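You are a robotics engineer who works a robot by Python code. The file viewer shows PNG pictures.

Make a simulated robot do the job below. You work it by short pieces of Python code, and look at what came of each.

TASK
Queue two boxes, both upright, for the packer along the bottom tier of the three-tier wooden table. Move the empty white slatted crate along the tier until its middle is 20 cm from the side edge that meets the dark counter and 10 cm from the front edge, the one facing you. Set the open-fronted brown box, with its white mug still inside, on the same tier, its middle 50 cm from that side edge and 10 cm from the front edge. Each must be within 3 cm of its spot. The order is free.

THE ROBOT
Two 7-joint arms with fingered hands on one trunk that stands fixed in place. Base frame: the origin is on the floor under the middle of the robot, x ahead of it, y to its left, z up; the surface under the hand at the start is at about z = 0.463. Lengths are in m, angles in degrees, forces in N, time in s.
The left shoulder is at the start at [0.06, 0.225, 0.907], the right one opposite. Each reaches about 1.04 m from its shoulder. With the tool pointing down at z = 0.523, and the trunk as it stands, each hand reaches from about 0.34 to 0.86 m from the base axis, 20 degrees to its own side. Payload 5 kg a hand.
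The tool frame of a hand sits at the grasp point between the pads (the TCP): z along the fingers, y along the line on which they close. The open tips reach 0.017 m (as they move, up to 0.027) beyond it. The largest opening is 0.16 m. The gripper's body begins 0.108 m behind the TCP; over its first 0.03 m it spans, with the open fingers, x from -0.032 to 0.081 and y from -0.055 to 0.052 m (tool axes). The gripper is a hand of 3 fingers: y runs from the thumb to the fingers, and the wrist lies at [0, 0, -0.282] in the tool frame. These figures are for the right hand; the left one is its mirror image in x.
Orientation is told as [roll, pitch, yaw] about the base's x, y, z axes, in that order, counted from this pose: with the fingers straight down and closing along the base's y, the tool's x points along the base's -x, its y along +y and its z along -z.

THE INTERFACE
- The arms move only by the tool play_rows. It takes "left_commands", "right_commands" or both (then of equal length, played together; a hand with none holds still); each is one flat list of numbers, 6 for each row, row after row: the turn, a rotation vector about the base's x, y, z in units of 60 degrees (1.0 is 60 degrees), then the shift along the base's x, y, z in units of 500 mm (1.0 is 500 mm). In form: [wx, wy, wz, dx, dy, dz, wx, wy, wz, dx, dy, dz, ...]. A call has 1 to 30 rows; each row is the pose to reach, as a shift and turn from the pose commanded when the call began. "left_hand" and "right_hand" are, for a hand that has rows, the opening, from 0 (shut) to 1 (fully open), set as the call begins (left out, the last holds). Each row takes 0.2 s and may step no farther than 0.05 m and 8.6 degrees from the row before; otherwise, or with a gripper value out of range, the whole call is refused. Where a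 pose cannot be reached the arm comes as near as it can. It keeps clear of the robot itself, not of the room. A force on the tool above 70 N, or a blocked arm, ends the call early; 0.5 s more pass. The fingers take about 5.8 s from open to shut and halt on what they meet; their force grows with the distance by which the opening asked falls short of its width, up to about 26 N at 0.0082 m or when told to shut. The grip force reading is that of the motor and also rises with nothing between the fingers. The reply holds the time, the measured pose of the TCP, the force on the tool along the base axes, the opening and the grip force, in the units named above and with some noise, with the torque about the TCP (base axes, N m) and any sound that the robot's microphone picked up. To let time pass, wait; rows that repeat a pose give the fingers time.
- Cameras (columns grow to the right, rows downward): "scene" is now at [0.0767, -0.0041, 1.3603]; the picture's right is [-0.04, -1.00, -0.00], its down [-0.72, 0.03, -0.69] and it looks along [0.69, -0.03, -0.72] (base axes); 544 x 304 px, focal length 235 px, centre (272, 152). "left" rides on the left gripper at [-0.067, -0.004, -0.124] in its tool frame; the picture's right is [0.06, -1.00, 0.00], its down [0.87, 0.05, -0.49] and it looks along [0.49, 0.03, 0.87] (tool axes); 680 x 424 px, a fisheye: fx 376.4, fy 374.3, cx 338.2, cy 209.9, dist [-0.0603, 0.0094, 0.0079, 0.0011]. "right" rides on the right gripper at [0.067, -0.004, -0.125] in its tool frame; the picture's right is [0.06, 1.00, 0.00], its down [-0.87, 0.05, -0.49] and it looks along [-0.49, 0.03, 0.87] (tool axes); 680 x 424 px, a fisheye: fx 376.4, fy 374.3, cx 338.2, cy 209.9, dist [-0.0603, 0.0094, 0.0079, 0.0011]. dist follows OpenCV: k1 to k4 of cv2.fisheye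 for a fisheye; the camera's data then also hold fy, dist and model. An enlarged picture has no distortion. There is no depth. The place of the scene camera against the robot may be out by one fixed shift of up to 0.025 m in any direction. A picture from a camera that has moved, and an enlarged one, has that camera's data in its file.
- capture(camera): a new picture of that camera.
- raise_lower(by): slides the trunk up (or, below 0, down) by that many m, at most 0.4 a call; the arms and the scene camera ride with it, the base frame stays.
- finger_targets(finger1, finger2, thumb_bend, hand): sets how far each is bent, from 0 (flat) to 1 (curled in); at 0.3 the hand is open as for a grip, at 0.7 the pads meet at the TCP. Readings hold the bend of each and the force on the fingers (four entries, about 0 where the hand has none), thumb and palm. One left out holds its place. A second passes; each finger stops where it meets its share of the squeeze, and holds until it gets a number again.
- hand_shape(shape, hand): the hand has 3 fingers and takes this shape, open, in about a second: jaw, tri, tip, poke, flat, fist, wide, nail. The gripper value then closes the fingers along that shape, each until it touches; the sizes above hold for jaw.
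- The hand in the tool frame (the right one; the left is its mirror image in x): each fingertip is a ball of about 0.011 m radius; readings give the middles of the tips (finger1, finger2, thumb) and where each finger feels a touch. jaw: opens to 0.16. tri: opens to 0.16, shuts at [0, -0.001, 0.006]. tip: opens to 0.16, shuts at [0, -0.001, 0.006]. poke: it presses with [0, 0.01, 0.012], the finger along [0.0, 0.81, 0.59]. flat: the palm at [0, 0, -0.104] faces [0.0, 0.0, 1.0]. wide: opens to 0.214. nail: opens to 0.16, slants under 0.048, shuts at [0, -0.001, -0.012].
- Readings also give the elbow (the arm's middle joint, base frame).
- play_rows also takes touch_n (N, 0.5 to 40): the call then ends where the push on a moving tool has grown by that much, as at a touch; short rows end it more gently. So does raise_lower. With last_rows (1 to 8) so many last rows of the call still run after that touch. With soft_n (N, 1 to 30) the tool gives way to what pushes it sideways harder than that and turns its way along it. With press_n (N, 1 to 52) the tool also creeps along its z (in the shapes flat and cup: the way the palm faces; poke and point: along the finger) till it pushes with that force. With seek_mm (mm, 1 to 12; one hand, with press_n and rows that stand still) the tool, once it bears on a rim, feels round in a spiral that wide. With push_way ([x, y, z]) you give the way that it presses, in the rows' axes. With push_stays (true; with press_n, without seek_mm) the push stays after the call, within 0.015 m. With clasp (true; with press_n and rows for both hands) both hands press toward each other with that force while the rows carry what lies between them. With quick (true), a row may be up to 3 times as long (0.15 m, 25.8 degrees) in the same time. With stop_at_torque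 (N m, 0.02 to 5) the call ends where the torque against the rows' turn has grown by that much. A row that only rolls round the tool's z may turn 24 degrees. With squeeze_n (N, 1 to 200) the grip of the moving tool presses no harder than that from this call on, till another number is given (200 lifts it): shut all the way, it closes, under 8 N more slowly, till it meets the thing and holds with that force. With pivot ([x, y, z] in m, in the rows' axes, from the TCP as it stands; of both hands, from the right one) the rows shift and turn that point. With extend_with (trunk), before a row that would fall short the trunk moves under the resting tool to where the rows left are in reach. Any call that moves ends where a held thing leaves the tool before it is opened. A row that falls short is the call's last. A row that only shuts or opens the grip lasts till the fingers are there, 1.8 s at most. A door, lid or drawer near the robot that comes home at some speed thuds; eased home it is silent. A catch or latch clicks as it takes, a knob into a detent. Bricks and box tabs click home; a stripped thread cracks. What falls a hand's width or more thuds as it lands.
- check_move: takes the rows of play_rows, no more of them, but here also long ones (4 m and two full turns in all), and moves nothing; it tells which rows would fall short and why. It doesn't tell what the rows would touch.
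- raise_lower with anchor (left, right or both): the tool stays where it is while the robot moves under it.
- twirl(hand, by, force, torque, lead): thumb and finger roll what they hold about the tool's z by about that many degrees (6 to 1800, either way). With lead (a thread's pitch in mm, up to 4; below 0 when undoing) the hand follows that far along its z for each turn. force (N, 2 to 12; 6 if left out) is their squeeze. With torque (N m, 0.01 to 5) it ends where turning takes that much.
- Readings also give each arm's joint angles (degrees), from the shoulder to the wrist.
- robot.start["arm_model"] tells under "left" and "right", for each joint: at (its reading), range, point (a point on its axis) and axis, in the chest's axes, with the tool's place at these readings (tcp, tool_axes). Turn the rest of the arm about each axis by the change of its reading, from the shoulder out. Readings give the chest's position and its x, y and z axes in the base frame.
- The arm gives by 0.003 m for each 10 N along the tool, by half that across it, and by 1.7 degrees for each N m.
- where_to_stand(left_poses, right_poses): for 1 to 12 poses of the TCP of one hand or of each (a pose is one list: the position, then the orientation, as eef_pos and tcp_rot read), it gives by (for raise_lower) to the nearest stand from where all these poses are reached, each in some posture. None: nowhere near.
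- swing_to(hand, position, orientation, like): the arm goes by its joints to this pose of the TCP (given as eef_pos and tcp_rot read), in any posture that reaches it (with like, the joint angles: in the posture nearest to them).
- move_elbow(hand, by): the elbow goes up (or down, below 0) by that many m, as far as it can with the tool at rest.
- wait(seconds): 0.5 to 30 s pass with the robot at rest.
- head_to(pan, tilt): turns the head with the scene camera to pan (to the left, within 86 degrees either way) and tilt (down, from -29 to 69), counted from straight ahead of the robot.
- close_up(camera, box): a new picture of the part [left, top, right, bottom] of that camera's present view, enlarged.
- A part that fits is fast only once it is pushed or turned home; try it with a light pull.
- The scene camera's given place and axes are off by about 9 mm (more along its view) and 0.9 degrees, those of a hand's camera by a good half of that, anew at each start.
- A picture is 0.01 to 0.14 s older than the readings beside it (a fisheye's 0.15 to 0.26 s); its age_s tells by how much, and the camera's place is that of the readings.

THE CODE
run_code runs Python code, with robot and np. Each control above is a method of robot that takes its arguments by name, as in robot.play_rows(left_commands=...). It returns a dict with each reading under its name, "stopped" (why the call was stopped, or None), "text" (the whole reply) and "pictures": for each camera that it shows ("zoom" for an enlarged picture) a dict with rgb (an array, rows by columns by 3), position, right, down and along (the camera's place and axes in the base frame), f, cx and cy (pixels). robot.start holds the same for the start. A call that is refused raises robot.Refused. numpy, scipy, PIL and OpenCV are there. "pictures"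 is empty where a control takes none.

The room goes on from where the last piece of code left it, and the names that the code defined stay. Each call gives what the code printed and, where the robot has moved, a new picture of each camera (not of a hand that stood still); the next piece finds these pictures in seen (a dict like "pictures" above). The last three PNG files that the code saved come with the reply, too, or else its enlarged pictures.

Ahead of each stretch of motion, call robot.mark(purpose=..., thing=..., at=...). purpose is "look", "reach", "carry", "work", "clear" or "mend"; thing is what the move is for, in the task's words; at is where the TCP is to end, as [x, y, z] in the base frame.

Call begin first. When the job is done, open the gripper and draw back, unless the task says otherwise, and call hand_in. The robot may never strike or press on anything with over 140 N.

Request:
begin()

```text
The code runs in /workdir/runs/start0.
clock: 0.0
left_eef_pos: [0.691, 0.1237, 1.0284]
left_tcp_rot: [0.1, 0.0, 0.0]
left_ft_force: [0.1, -0.8, 0.6]
left_torque: [0.02, -0.01, 0.0]
left_width: 0.1597
left_grasp_force: 0.1
left_shape: jaw
left_bend: [0.3, 0.3, 0.3]
left_finger forces: [0.0, 0.0, 0.0, 0.0, 0.0, 0.0]
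left_fingertips: [[-0.0146, 0.0913, 0.0058], [0.0144, 0.0906, 0.0062], [0.0006, -0.0917, 0.0052]]
left_joint angles: [-25.7, 52.5, -25.6, 24.3, -54.2, 140.7, 44.5]
left_elbow: [0.3752, 0.1751, 1.1572]
right_eef_pos: [0.5081, -0.3571, 1.0697]
right_tcp_rot: [0.0, 0.0, 0.0]
right_ft_force: [1.2, 0.1, 0.6]
right_torque: [0.0, 0.02, -0.01]
right_width: 0.1598
right_grasp_force: 0.1
right_shape: jaw
right_bend: [0.3, 0.3, 0.3]
right_finger forces: [0.1, 0.0, 0.0, 0.0, 0.0, 0.1]
right_fingertips: [[0.015, 0.0901, 0.0069], [-0.0147, 0.0904, 0.0067], [0.0009, -0.0917, 0.0049]]
right_joint angles: [-0.1, 9.1, 4.4, 75.5, -61.3, 119.2, -128.2]
right_elbow: [0.1608, -0.3549, 1.2749]
trunk travel left (down, up): [-0.295, 0.295]
chest position: [-0.0001, 0.0005, 0.9067]
chest axes: [[1.0, -0.0002, -0.0001], [0.0002, 1.0, 0.0001], [0.0001, -0.0001, 1.0]]
head pan, tilt: [-2.1, 46.1]
at 0 s; pictures: scene, right, left
```

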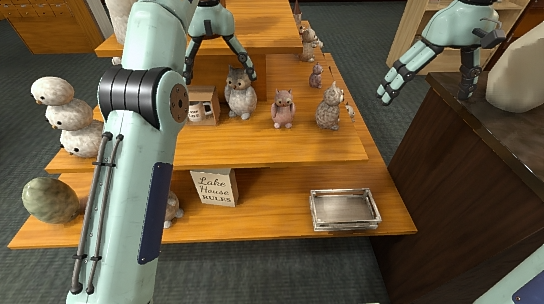

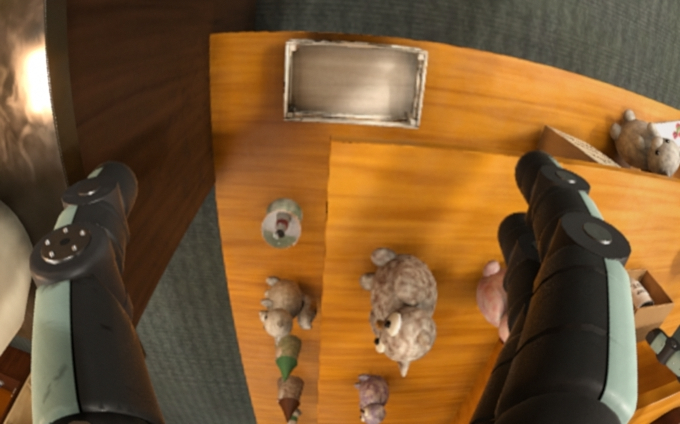

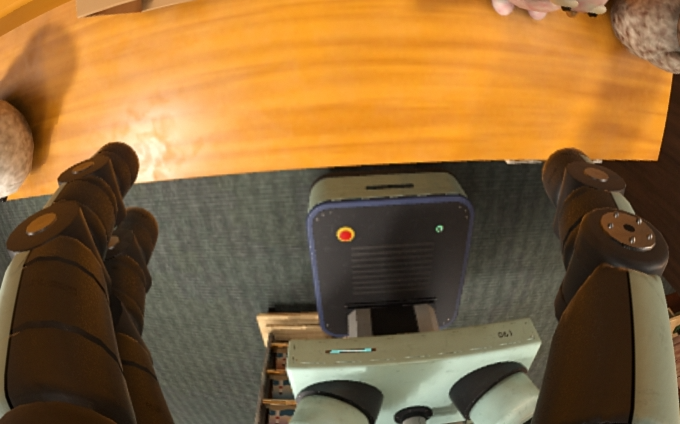

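```python
import numpy as np, cv2, json
from PIL import Image
print(robot.start.keys())
for k,p in robot.start['pictures'].items():
    print(k,{a:(b if a!='rgb' else b.shape) for a,b in p.items()})
print(robot.start['arm_model'])
def save(p,name,s=1):
    im=Image.fromarray(p['rgb'])
    if s!=1: im=im.resize((int(im.width*s),int(im.height*s)),Image.LANCZOS)
    im.save(name)
S0=robot.start['pictures']
save(S0['scene'],'s.png',2.5)
z1=robot.close_up(camera='scene',box=[150,55,300,145])['pictures']['zoom']
z2=robot.close_up(camera='scene',box=[280,160,430,250])['pictures']['zoom']
save(z1,'z1.png');save(z2,'z2.png')
print({a:(b if a!='rgb' else b.shape) for a,b in z1.items()})
```

```text
dict_keys(['stopped', 'text', 'clock', 'left_eef_pos', 'left_tcp_rot', 'left_ft_force', 'left_torque', 'left_width', 'left_grasp_force', 'left_shape', 'left_bend', 'left_finger forces', 'left_fingertips', 'left_joint angles', 'left_elbow', 'right_eef_pos', 'right_tcp_rot', 'right_ft_force', 'right_torque', 'right_width', 'right_grasp_force', 'right_shape', 'right_bend', 'right_finger forces', 'right_fingertips', 'right_joint angles', 'right_elbow', 'trunk travel left (down, up)', 'chest position', 'chest axes', 'head pan, tilt', 'pictures', 'arm_model'])
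scene {'position': array([ 0.0767, -0.0041,  1.3603]), 'right': array([-3.730e-02, -9.993e-01, -1.000e-04]), 'down': array([-0.7202,  0.027 , -0.6932]), 'along': array([ 0.6927, -0.0258, -0.7207]), 'f': 235.3, 'cx': 272.0, 'cy': 152.0, 'age_s': 0.071, 'rgb': (304, 544, 3)}
right {'position': array([ 0.4413, -0.3602,  1.1935]), 'right': array([-6.26e-02,  9.98e-01,  5.00e-04]), 'down': array([0.8694, 0.0543, 0.4911]), 'along': array([ 0.4901,  0.0312, -0.8711]), 'f': 376.4, 'cx': 338.2, 'cy': 209.9, 'fy': 374.3, 'dist': array([-0.0603,  0.0094,  0.0079,  0.0011]), 'model': 'fisheye', 'age_s': 0.221, 'rgb': (424, 680, 3)}
left {'position': array([0.7598, 0.1197, 1.1521]), 'right': array([-6.22e-02, -9.98e-01,  6.00e-04]), 'down': array([-0.8691,  0.0544,  0.4917]), 'along': array([-0.4907,  0.0301, -0.8708]), 'f': 376.4, 'cx': 338.2, 'cy': 209.9, 'fy': 374.3, 'dist': array([-0.0603,  0.0094,  0.0079,  0.0011]), 'model': 'fisheye', 'age_s': 0.194, 'rgb': (424, 680, 3)}
{'left': {'at': [-25.73, 52.55, -25.55, 24.27, -54.24, 140.72, 44.51], 'range': [[-129.0, 129.0], [-84.0, 118.0], [-147.0, 147.0], [2.0, 147.0], [-164.0, 164.0], [-164.0, 164.0], [-172.0, 172.0]], 'point': [[0.0599, 0.1663, -0.1604], [0.0599, 0.2249, 0.0001], [0.1461, 0.211, 0.0832], [0.3737, 0.1746, 0.2488], [0.4663, 0.1597, 0.323], [0.6902, 0.1241, 0.4025], [0.6903, 0.1241, 0.3325]], 'axis': [[-0.0001, 0.343, 0.9394], [0.4342, 0.8462, -0.3089], [-0.7151, 0.1152, -0.6895], [0.1554, 0.9878, 0.0039], [-0.932, 0.1479, -0.3309], [-0.6176, 0.6074, 0.4996], [-0.0006, 0.0004, 1.0]], 'slides': [False, False, False, False, False, False, False], 'tcp': [0.6904, 0.124, 0.1207], 'tool_axes': [[-1.0, 0.0004, -0.0006], [0.0004, 1.0, -0.0004], [0.0006, -0.0004, -1.0]]}, 'right': {'at': [-0.09, 9.06, 4.4, 75.48, -61.28, 119.21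, -128.21], 'range': [[-129.0, 129.0], [-84.0, 118.0], [-147.0, 147.0], [2.0, 147.0], [-164.0, 164.0], [-164.0, 164.0], [-172.0, 172.0]], 'point': [[0.0599, -0.1662, -0.1603], [0.0599, -0.2248, 0.0001], [0.0789, -0.2655, 0.1119], [0.1614, -0.3557, 0.3681], [0.27, -0.3653, 0.4173], [0.5084, -0.3561, 0.4452], [0.5084, -0.3561, 0.3752]], 'axis': [[0.0001, 0.3428, -0.9394], [-0.0015, 0.9394, 0.3428], [0.1573, -0.3383, 0.9278], [-0.0774, 0.9324, 0.3531], [0.9925, 0.0385, 0.1159], [0.536, 0.6802, -0.5], [0.0001, 0.0001, -1.0]], 'slides': [False, False, False, False, False, False, False], 'tcp': [0.5085, -0.3561, 0.1634], 'tool_axes': [[-1.0, 0.0005, -0.0001], [0.0005, 1.0, 0.0001], [0.0001, 0.0001, -1.0]]}}
{'position': array([ 0.0767, -0.0041,  1.3603]), 'right': array([-3.730e-02, -9.993e-01, -1.000e-04]), 'down': array([-0.7202,  0.027 , -0.6932]), 'along': array([ 0.6927, -0.0258, -0.7207]), 'f': 794.8, 'cx': 430.8, 'cy': 327.6, 'age_s': 0.071, 'rgb': (304, 544, 3)}
at 0 s; pictures: s.png, z1.png, z2.png
```

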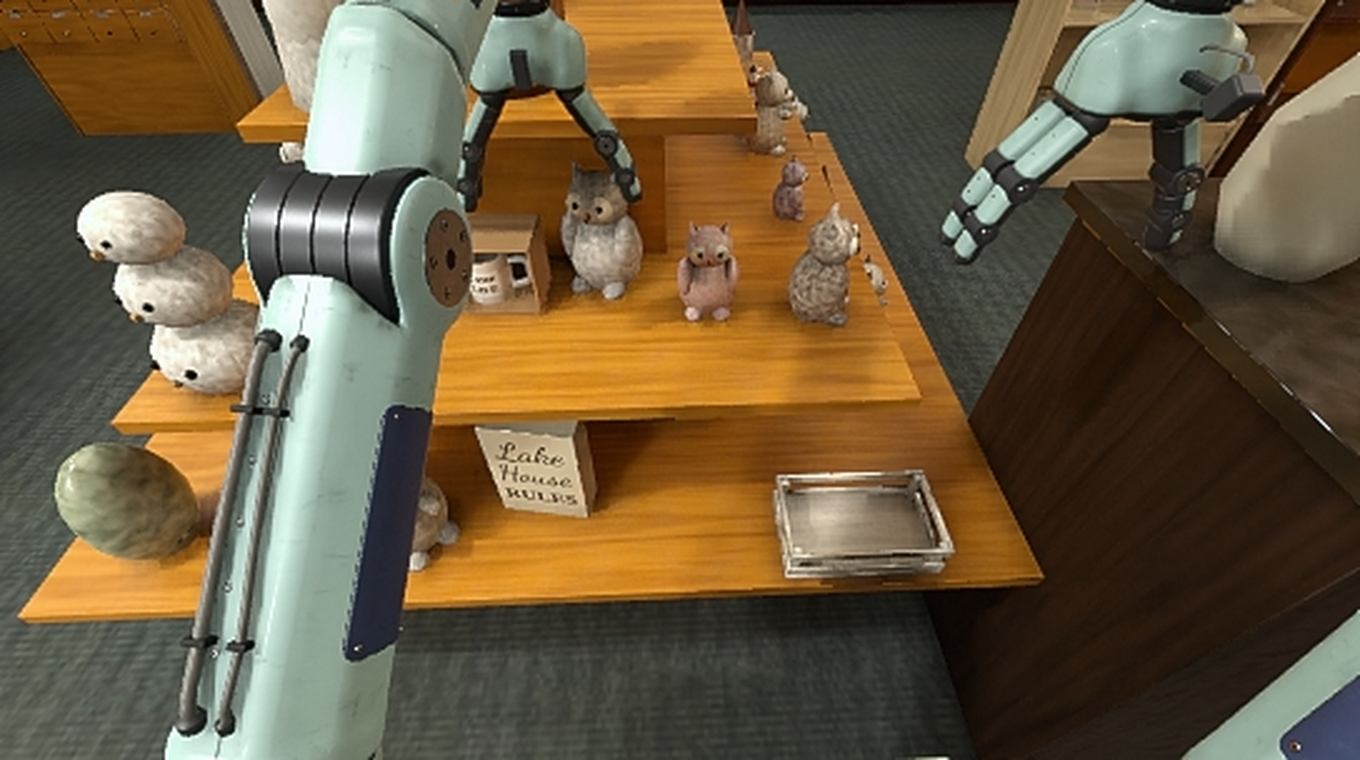

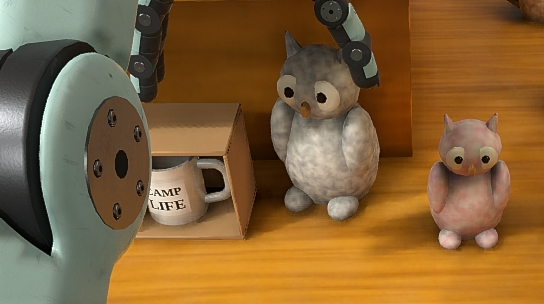

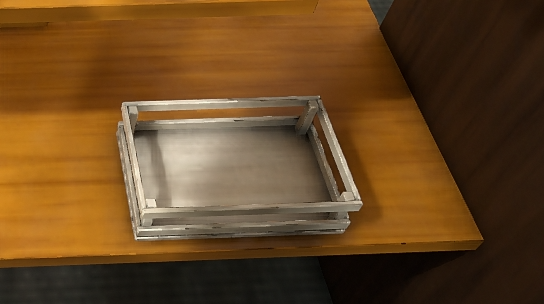

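```python
def ray(p,u,v):
    if p.get('model')=='fisheye':
        K=np.array([[p['f'],0,p['cx']],[0,p['fy'],p['cy']],[0,0,1.]])
        x,y=cv2.fisheye.undistortPoints(np.array([[[u,v]]],float),K,np.array(p['dist'],float))[0,0]
    else:
        x=(u-p['cx'])/p['f'];y=(v-p['cy'])/p.get('fy',p['f'])
    d=p['right']*x+p['down']*y+p['along']
    return np.array(p['position']),d/np.linalg.norm(d)
def onz(p,u,v,z):
    o,d=ray(p,u,v);return o+d*(z-o[2])/d[2]
def tri(*obs):
    A=np.zeros((3,3));b=np.zeros(3);R=[]
    for p,u,v in obs:
        o,d=ray(p,u,v);M=np.eye(3)-np.outer(d,d);A+=M;b+=M@o;R.append((o,M))
    X=np.linalg.solve(A,b)
    return X.round(4),[round(float(np.linalg.norm(M@(X-o))),4) for o,M in R]
def proj(p,X):
    d=np.array(X,float)-p['position'];c=np.array([d@p['right'],d@p['down'],d@p['along']])
    if p.get('model')=='fisheye':
        r=np.hypot(c[0],c[1]);th=np.arctan2(r,c[2]);k=p['dist']
        td=th*(1+k[0]*th**2+k[1]*th**4+k[2]*th**6+k[3]*th**8)
        return np.array([p['cx']+p['f']*td*c[0]/r,p['cy']+p['fy']*td*c[1]/r])
    return np.array([p['cx']+p['f']*c[0]/c[2],p['cy']+p.get('fy',p['f'])*c[1]/c[2]])
def zoom(cam,box,name=None,s=2):
    z=robot.close_up(camera=cam,box=box)['pictures']['zoom']
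    if name: save(z,name,s)
    return z
np.set_printoptions(precision=4,suppress=True)
sc,rc,lc=S0['scene'],S0['right'],S0['left']
print('bottom corner',tri((z2,483,239),(rc,210,34)))
print('mid corner',tri((sc,919/2.5,399/2.5),(rc,331,141),(lc,658,160)))
zr1=zoom('right',[180,0,460,175],'zr1.png')
zs3=zoom('scene',[0,150,200,262],'zs3.png')
zs4=zoom('scene',[160,70,250,140],'zs4.png')
```

```text
bottom corner (array([ 0.4719, -0.6017,  0.4736]), [0.0076, 0.0076])
mid corner (array([ 0.5969, -0.3564,  0.7652]), [0.0081, 0.0092, 0.0065])
at 0 s; pictures: zr1.png, zs3.png, zs4.png
```

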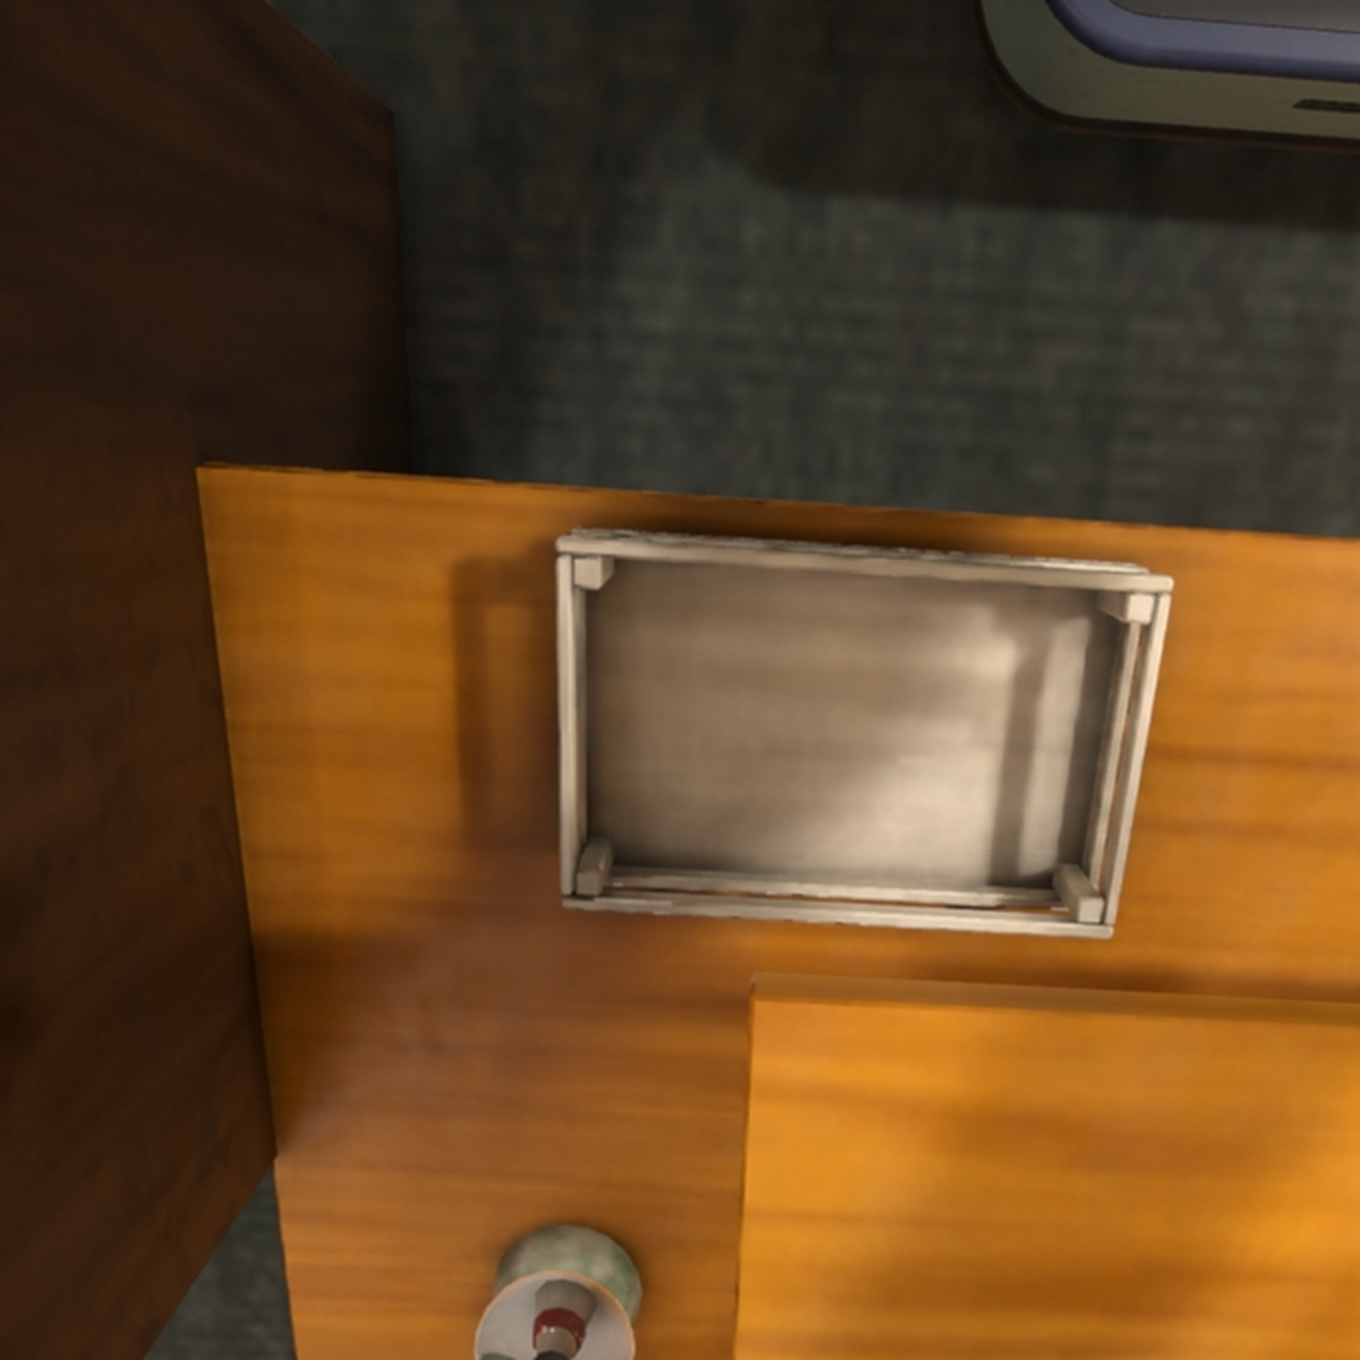

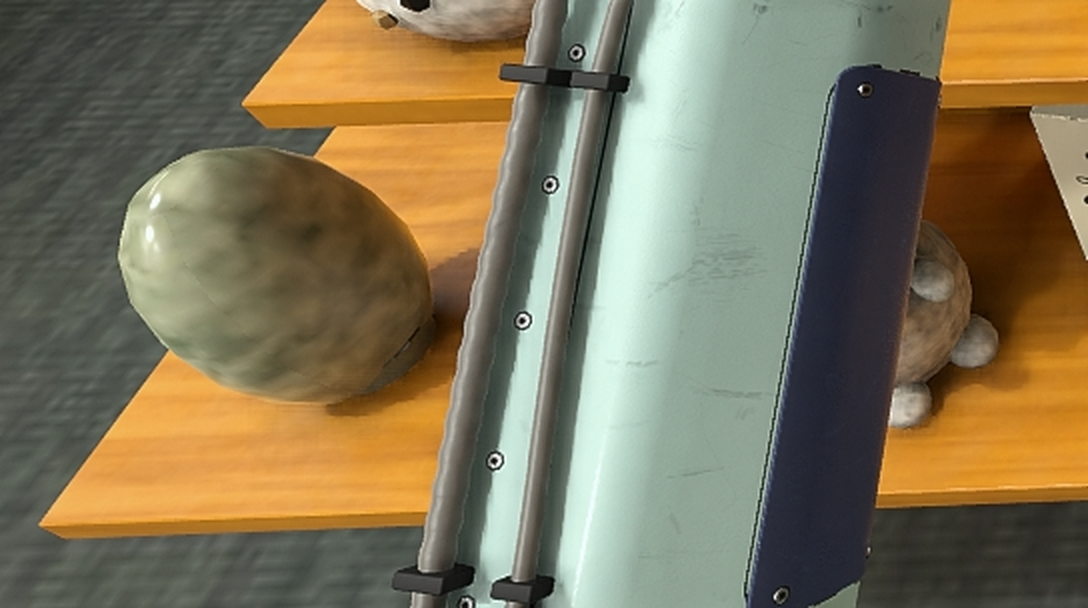

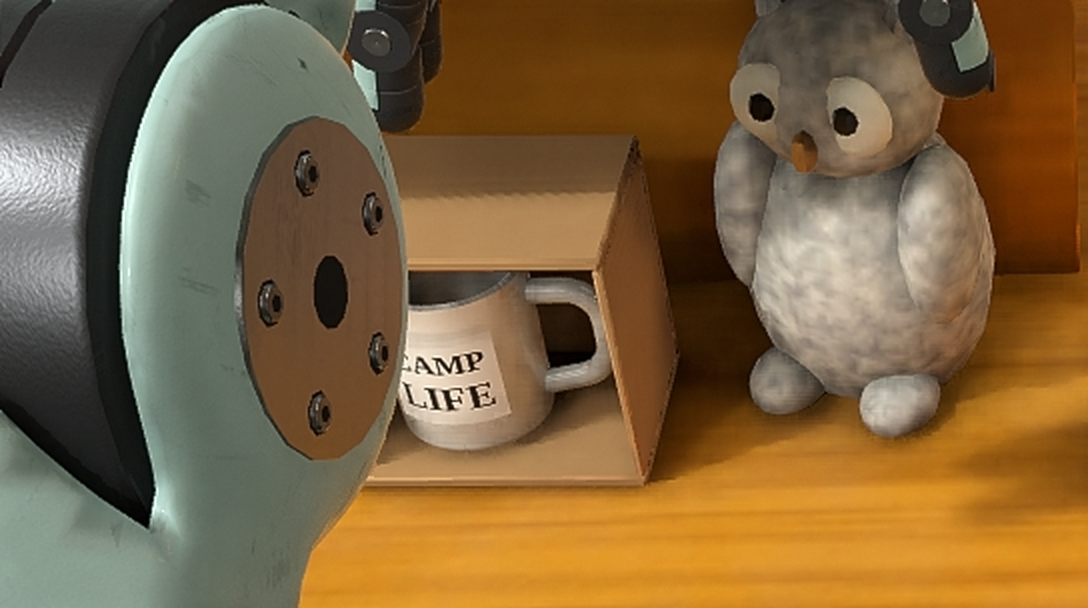

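```python
print({a:(b if a!='rgb' else b.shape) for a,b in zr1.items()})
print('bottom corner',tri((z2,483,239),(zr1,197/2,467/2)), onz(z2,483,239,.463), onz(zr1,197/2,467/2,.463))
print('front edge', onz(z2,0,259,.463), onz(zr1,679,269,.463), onz(zs3,20,262,.463),onz(rc,679,109,.463))
print('side edge', onz(z2,380,28,.463), onz(zr1,149,679,.463),onz(sc,826/2.5,133/2.5,.463))
for n,a,b in [('FR',(362,202),(557,538)),('FL',(141,210),(1173,578)),('BL',(122,102),(1113,937)),('BR',(320,96),(563,908))]:
    print(n,tri((z2,*a),(zr1,b[0]/2,b[1]/2)),onz(z2,*a,.53),onz(zr1,b[0]/2,b[1]/2,.53))
print('crate base',onz(z2,135,240,.463),onz(z2,345,233,.463))
zl1=zoom('left',[0,0,260,100],'zl1.png',1.5)
zr2=zoom('right',[560,220,680,380],'zr2.png',1.5)
zr3=zoom('right',[480,60,680,220],'zr3.png',1.5)
```

```text
{'position': array([ 0.4413, -0.3602,  1.1935]), 'right': array([-0.0626,  0.998 ,  0.0005]), 'down': array([0.8694, 0.0543, 0.4911]), 'along': array([ 0.4901,  0.0312, -0.8711]), 'f': 741.3, 'cx': 390.4, 'cy': 635.2, 'age_s': 0.221, 'rgb': (680, 680, 3)}
bottom corner (array([ 0.4731, -0.6026,  0.4714]), [0.007, 0.007]) [ 0.4804 -0.6018  0.463 ] [ 0.4693 -0.6114  0.463 ]
front edge [ 0.4773 -0.0287  0.463 ] [ 0.4651 -0.1024  0.463 ] [0.4766 0.9918 0.463 ] [0.4583 0.6197 0.463 ]
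side edge [ 0.8058 -0.6021  0.463 ] [ 0.9286 -0.6122  0.463 ] [ 2.1356 -0.5996  0.463 ]
FR (array([ 0.4874, -0.4398,  0.5426]), [0.0078, 0.0078]) [ 0.4987 -0.4404  0.53  ] [ 0.483  -0.4473  0.53  ]
FL (array([ 0.4881, -0.1925,  0.5359]), [0.0089, 0.0089]) [ 0.4983 -0.1882  0.53  ] [ 0.482  -0.1975  0.53  ]
BL (array([ 0.636 , -0.1919,  0.5325]), [0.007, 0.007]) [ 0.6444 -0.1888  0.53  ] [ 0.631  -0.1962  0.53  ]
BR (array([ 0.6366, -0.4416,  0.534 ]), [0.0061, 0.0061]) [ 0.6441 -0.4398  0.53  ] [ 0.6333 -0.4463  0.53  ]
crate base [ 0.4945 -0.1895  0.463 ] [ 0.4939 -0.441   0.463 ]
at 0 s; pictures: zl1.png, zr2.png, zr3.png
```

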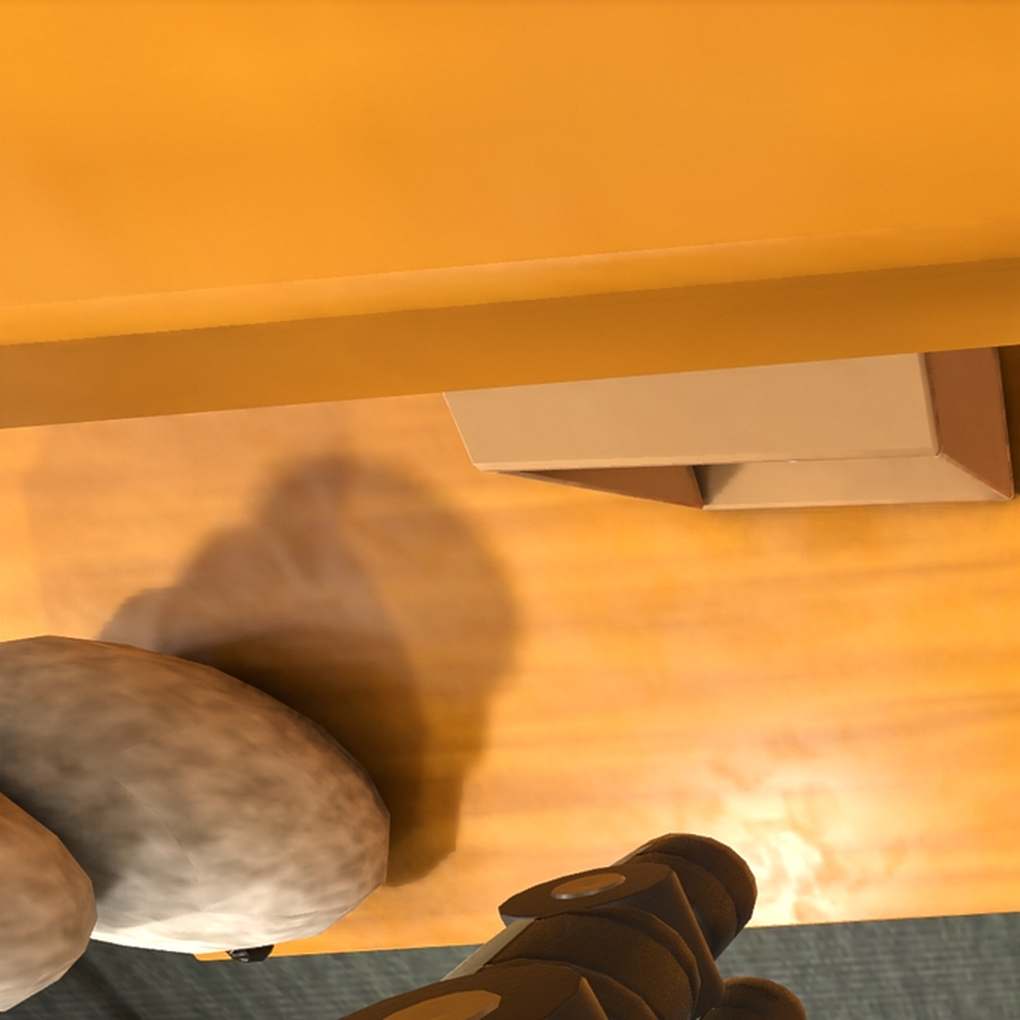

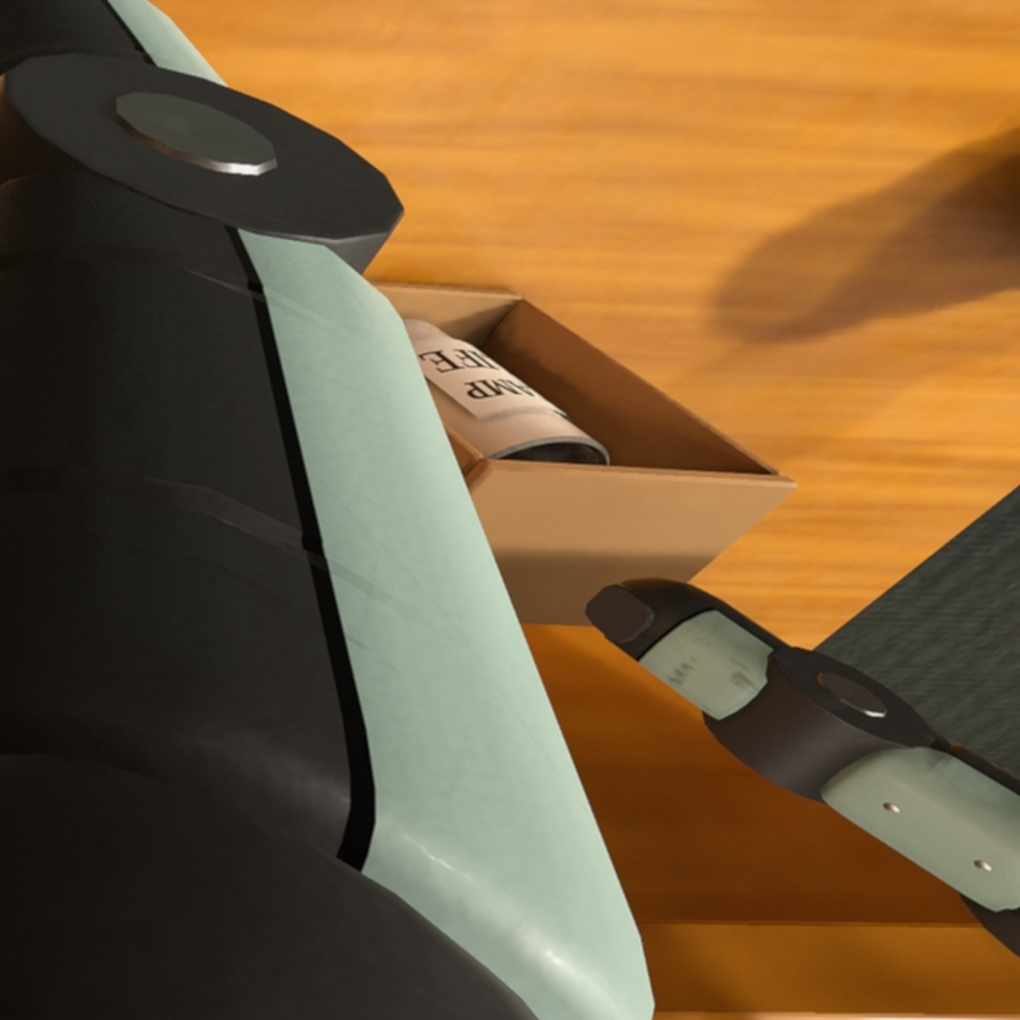

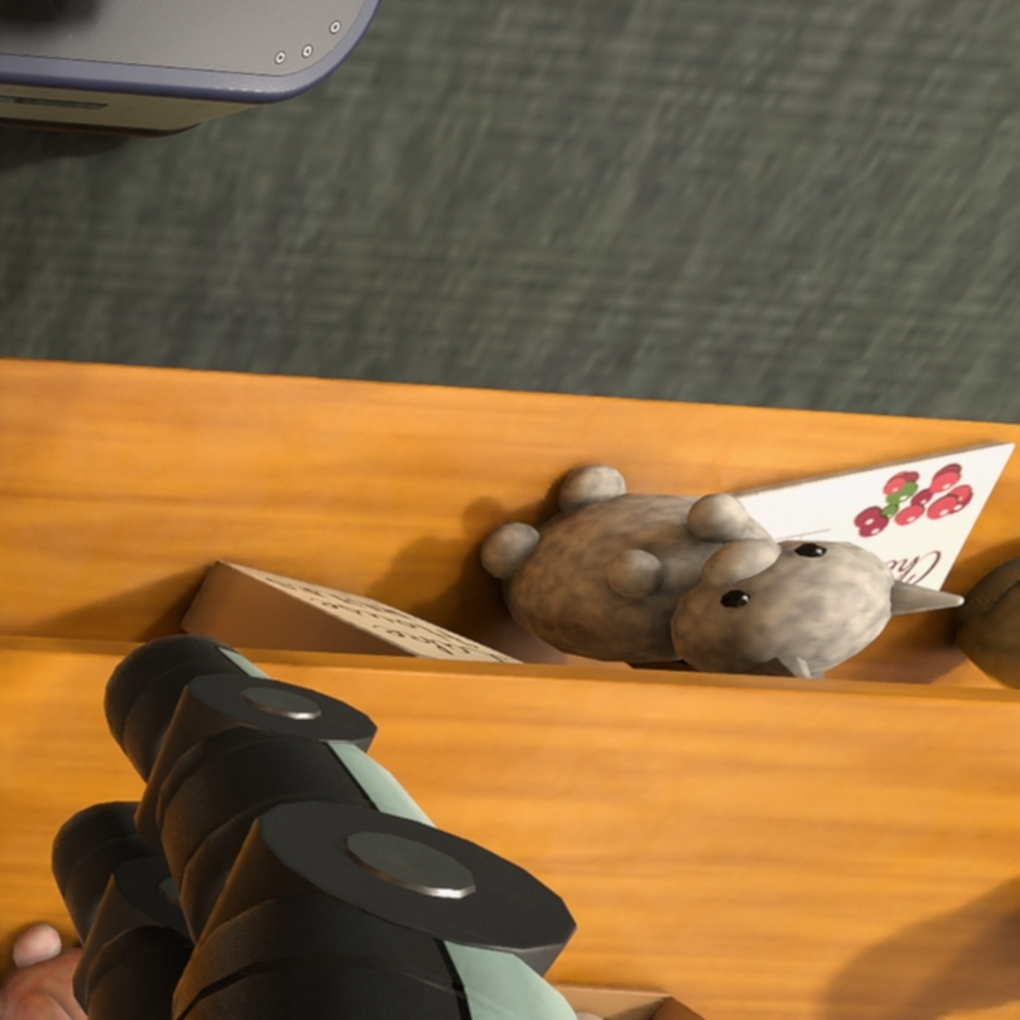

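```python
from scipy.spatial.transform import Rotation as Rot
from scipy.optimize import least_squares
zs5=zoom('scene',[270,10,400,175],'zs5.png',2)
zl2=zoom('left',[560,80,680,220],'zl2.png',1)
zs6=zoom('scene',[160,150,290,230],'zs6.png',2)
for n,o in dict(TFR=[(zs4,298.5,134),(zl1,940/1.5,455/1.5),(zr2,487/1.5,459/1.5)],TFL=[(zl1,476/1.5,467/1.5),(zr2,797/1.5,482/1.5)],BFR=[(zs4,322.5,242.5),(zl1,1012/1.5,499/1.5)],BFL=[(zl1,703/1.5,509/1.5),(zr2,519/1.5,295/1.5)]).items():
    print(n,tri(*o))
```

```text
TFR (array([0.7987, 0.1904, 0.8742]), [0.0064, 0.0042, 0.0095])
TFL (array([0.811 , 0.3582, 0.8563]), [0.0017, 0.0017])
BFR (array([0.8019, 0.1891, 0.7632]), [0.0016, 0.0016])
BFL (array([0.8081, 0.3495, 0.7394]), [0.0021, 0.0021])
at 0 s; pictures: zs5.png, zl2.png, zs6.png
```

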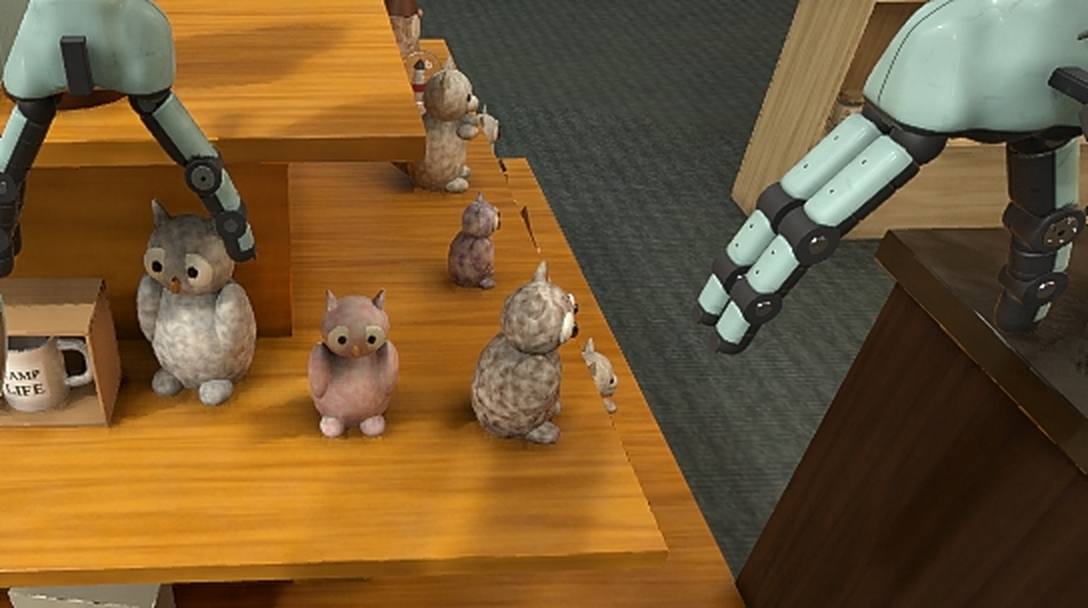

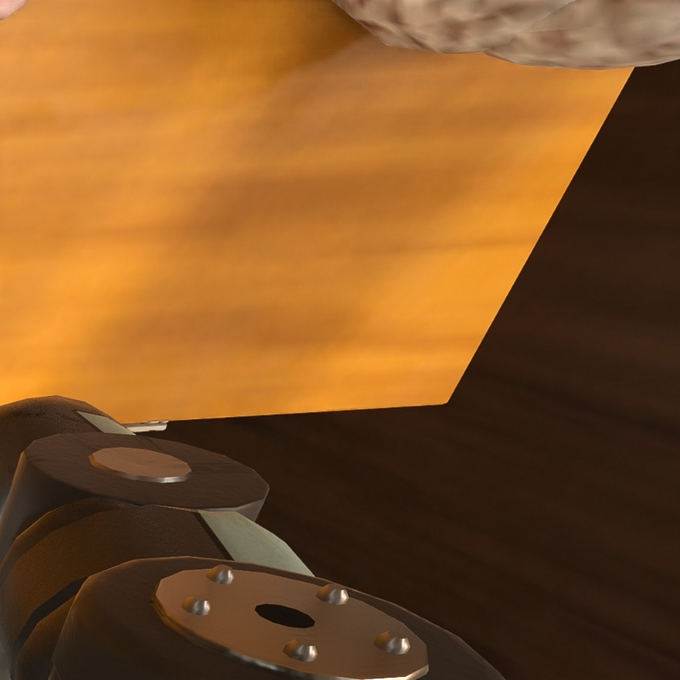

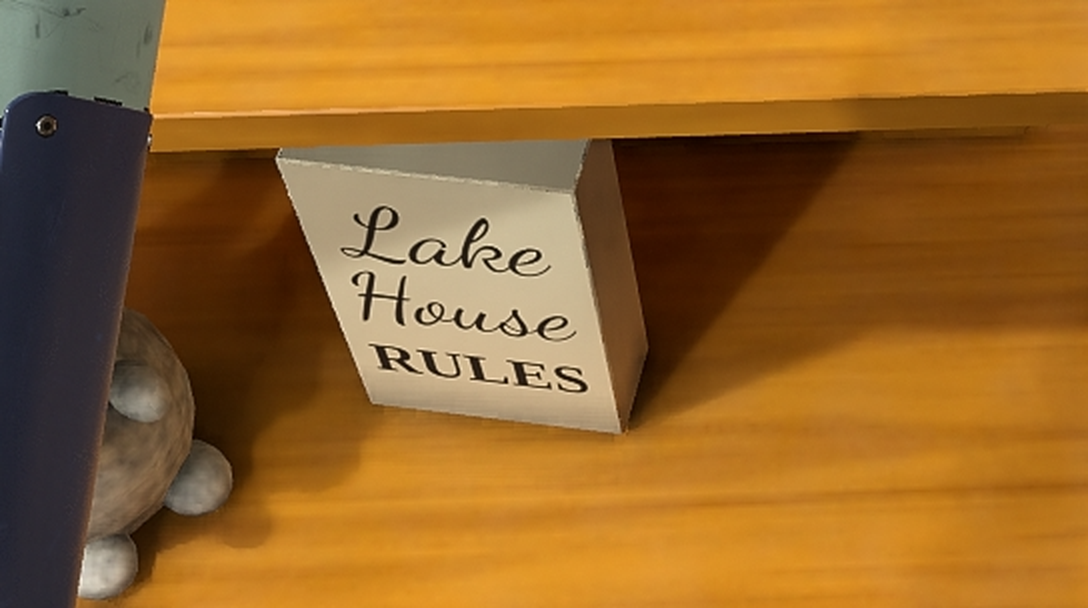

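```python
def corr(p,e):
    q=dict(p);R=np.stack([p['right'],p['down'],p['along']],1)
    q['position']=p['position']+R@e[:3]
    R2=R@Rot.from_rotvec(e[3:]).as_matrix()
    q['right'],q['down'],q['along']=R2.T
    return q
init=dict(yaw=0,x1=.47,y1=-.605,z1=.463,y1l=.99,x2=.597,y2=-.356,z2=.76,y2l=.74,x3=.8,y3=-.1,z3=1.05,y3l=.5,
 cx=.562,cy=-.317,ca=0,cw=.25,cd=.15,ch=.07,bx=.805,by=.27,ba=0,bw=.15,bd=.1,bh=.11,sx=.6,sy=.14)
def T(P,x,y,z):
    c,s=np.cos(P['yaw']),np.sin(P['yaw']);return np.array([c*x-s*y,s*x+c*y,z])
def C(P,i,j,k):
    c,s=np.cos(P['ca']),np.sin(P['ca']);x=i*P['cd']/2;y=j*P['cw']/2
    return np.array([P['cx']+c*x-s*y,P['cy']+s*x+c*y,P['z1']+k*P['ch']])
def B(P,i,j,k):
    c,s=np.cos(P['ba']),np.sin(P['ba']);x=i*P['bd'];y=j*P['bw']/2
    return np.array([P['bx']+c*x-s*y,P['by']+s*x+c*y,P['z2']+k*P['bh']])
pts=[ # cam, pic, u, v, model point
('s',z2,483,239,lambda P:T(P,P['x1'],P['y1'],P['z1'])),('r',zr1,98.5,233.5,lambda P:T(P,P['x1'],P['y1'],P['z1'])),
('s',zs3,19.5,262.5,lambda P:T(P,P['x1'],P['y1l'],P['z1'])),('s',zs3,121,52,lambda P:T(P,P['x2'],P['y2l'],P['z2'])),
('s',zs5,333.5,275,lambda P:T(P,P['x2'],P['y2'],P['z2'])),('r',zr1,375,497.5,lambda P:T(P,P['x2'],P['y2'],P['z2'])),('l',zl2,448,403,lambda P:T(P,P['x2'],P['y2'],P['z2'])),
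('s',zs5,213,68,lambda P:T(P,P['x3'],P['y3'],P['z3'])),('s',sc,95,50,lambda P:T(P,P['x3'],P['y3l'],P['z3'])),
('s',z2,362,202,lambda P:C(P,-1,-1,1)),('s',z2,141,210,lambda P:C(P,-1,1,1)),('s',z2,122,102,lambda P:C(P,1,1,1)),('s',z2,320,96,lambda P:C(P,1,-1,1)),
('s',z2,135,240,lambda P:C(P,-1,1,0)),('s',z2,345,233,lambda P:C(P,-1,-1,0)),
('r',zr1,278.5,269,lambda P:C(P,-1,-1,1)),('r',zr1,586.5,289,lambda P:C(P,-1,1,1)),('r',zr1,556.5,468.5,lambda P:C(P,1,1,1)),('r',zr1,281.5,454,lambda P:C(P,1,-1,1)),
('s',zs4,298.5,134,lambda P:B(P,0,-1,1)),('l',zl1,940/1.5,455/1.5,lambda P:B(P,0,-1,1)),('r',zr2,487/1.5,459/1.5,lambda P:B(P,0,-1,1)),
('l',zl1,476/1.5,467/1.5,lambda P:B(P,0,1,1)),('r',zr2,797/1.5,482/1.5,lambda P:B(P,0,1,1)),
('s',zs4,322.5,242.5,lambda P:B(P,0,-1,0)),('l',zl1,1012/1.5,499/1.5,lambda P:B(P,0,-1,0)),
('l',zl1,703/1.5,509/1.5,lambda P:B(P,0,1,0)+[0,-.003,.003]),('r',zr2,519/1.5,297/1.5,lambda P:B(P,0,1,0)+[0,-.003,.003]),
('s',zs4,318.5,68,lambda P:B(P,1,-1,1)),('s',zs4,339.5,179,lambda P:B(P,1,-1,0)),
('s',zs6,312,216.5,lambda P:np.array([P['sx'],P['sy'],P['z1']])),('r',zr3,218/1.5,561/1.5,lambda P:np.array([P['sx'],P['sy'],P['z1']])),
]
Ly=lambda a,z:(lambda P:(T(P,P[a],0,P[z]),T(P,0,1,0)))
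Lx=lambda a,z:(lambda P:(T(P,0,P[a],P[z]),T(P,1,0,0)))
lines=[('s',z2,0,259,Ly('x1','z1')),('r',zr1,679,269,Ly('x1','z1')),('r',zr3,0,359/1.5,Ly('x1','z1')),('r',zr3,679,424/1.5,Ly('x1','z1')),
('s',z2,380,28,Lx('y1','z1')),('r',zr1,149,679,Lx('y1','z1')),('s',zs5,263,79,Lx('y1','z1')),
('r',zr1,679,512,Ly('x2','z2')),('r',zr1,367,679,Lx('y2','z2')),('r',zr3,679,703/1.5,Ly('x2','z2')),('s',zs5,222,20,Lx('y2','z2')),
('l',zl2,634,68,Lx('y2','z2')),('l',zl2,170,420,Ly('x2','z2')),('l',zl1,679,911/1.5,Ly('x2','z2')),('l',zl1,300/1.5,955/1.5,Ly('x2','z2')),
('l',zl1,0,345/1.5,Ly('x3','z3')),('l',zl1,679,258/1.5,Ly('x3','z3'))]
def solve(init,pts,lines,verbose=True,extra=None):
    keys=list(init)
    def unpack(x):
        return dict(zip(keys,x)),{c:x[len(keys)+6*i:len(keys)+6*i+6] for i,c in enumerate('srl')}
    def res(x):
        P,E=unpack(x);r=[]
        for c,p,u,v,f in pts:
            o,d=ray(corr(p,E[c]),u,v);w=f(P)-o;r+=list(np.cross(d,w/np.linalg.norm(w))/.002)
        for c,p,u,v,f in lines:
            o,d=ray(corr(p,E[c]),u,v);a,t=f(P);n=np.cross(a-o,t);r.append(d@n/np.linalg.norm(n)/.002)
        r+=list(E['s'][:3]/.012)+list(E['s'][3:]/.011)
        for c in 'rl': r+=list(E[c][:3]/.004)+list(E[c][3:]/.006)
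        r.append((P['z1']-.463)/.005)
        if extra: r+=extra(P)
        return np.array(r)
    s=least_squares(res,np.r_[[init[k] for k in keys],np.zeros(18)])
    P,E=unpack(s.x);sd=np.sqrt(np.diag(np.linalg.pinv(s.jac.T@s.jac)))
    if verbose:
        for k,e in zip(keys,sd): print(k,round(P[k],4),'+-',round(e,4))
        print(E,s.cost,np.abs(s.fun).max())
    return P,E
P,E=solve(init,pts,lines)
```

```text
yaw 0.0006 +- 0.0039
x1 0.474 +- 0.004
y1 -0.6084 +- 0.0055
z1 0.4617 +- 0.0043
y1l 0.9987 +- 0.0099
x2 0.5955 +- 0.0031
y2 -0.357 +- 0.0041
z2 0.7663 +- 0.0036
y2l 0.7273 +- 0.0079
x3 0.7773 +- 0.0033
y3 -0.1249 +- 0.0042
z3 1.0773 +- 0.0035
y3l 0.4849 +- 0.0062
cx 0.5647 +- 0.0039
cy -0.3164 +- 0.0035
ca 0.0008 +- 0.0054
cw 0.252 +- 0.0021
cd 0.1496 +- 0.0016
ch 0.0708 +- 0.0029
bx 0.7992 +- 0.0036
by 0.2589 +- 0.0042
ba -0.0404 +- 0.0059
bw 0.1428 +- 0.0018
bd 0.1011 +- 0.0033
bh 0.1168 +- 0.0013
sx 0.6134 +- 0.0043
sy 0.1346 +- 0.0039
{'s': array([ 0.0006,  0.0051, -0.0099,  0.0034,  0.0007,  0.0012]), 'r': array([-0.0002,  0.0075, -0.0022, -0.0021,  0.0051,  0.0072]), 'l': array([ 0.0004,  0.0012,  0.0066, -0.0002,  0.0012,  0.0022])} 13.117455780506187 1.884614816461875
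at 0 s; pictures: none, as the robot has not moved
```

```python
zs7=zoom('scene',[175,10,275,90],'zs7.png',2.5)
zs8=zoom('scene',[180,80,230,130],'zs8.png',2.5)
zs9=zoom('scene',[365,0,515,115],'zs9.png',2.5)
def onx(p,u,v,x):
    o,d=ray(p,u,v);return o+d*(x-o[0])/d[0]
def ony(p,u,v,y):
    o,d=ray(p,u,v);return o+d*(y-o[1])/d[1]
q=corr(zs5,E['s'])
for uv in [(150,105),(203,177),(231,226),(243,252)]:
    print(onx(q,uv[0]/2,uv[1]/2,.68)-robot.start['left_eef_pos'])
```

```text
[-0.011  -0.0423  0.1114]
[-0.011  -0.0735  0.0614]
[-0.011  -0.091   0.0237]
[-0.011  -0.0988  0.0024]
at 0 s; pictures: zs7.png, zs8.png, zs9.png
```

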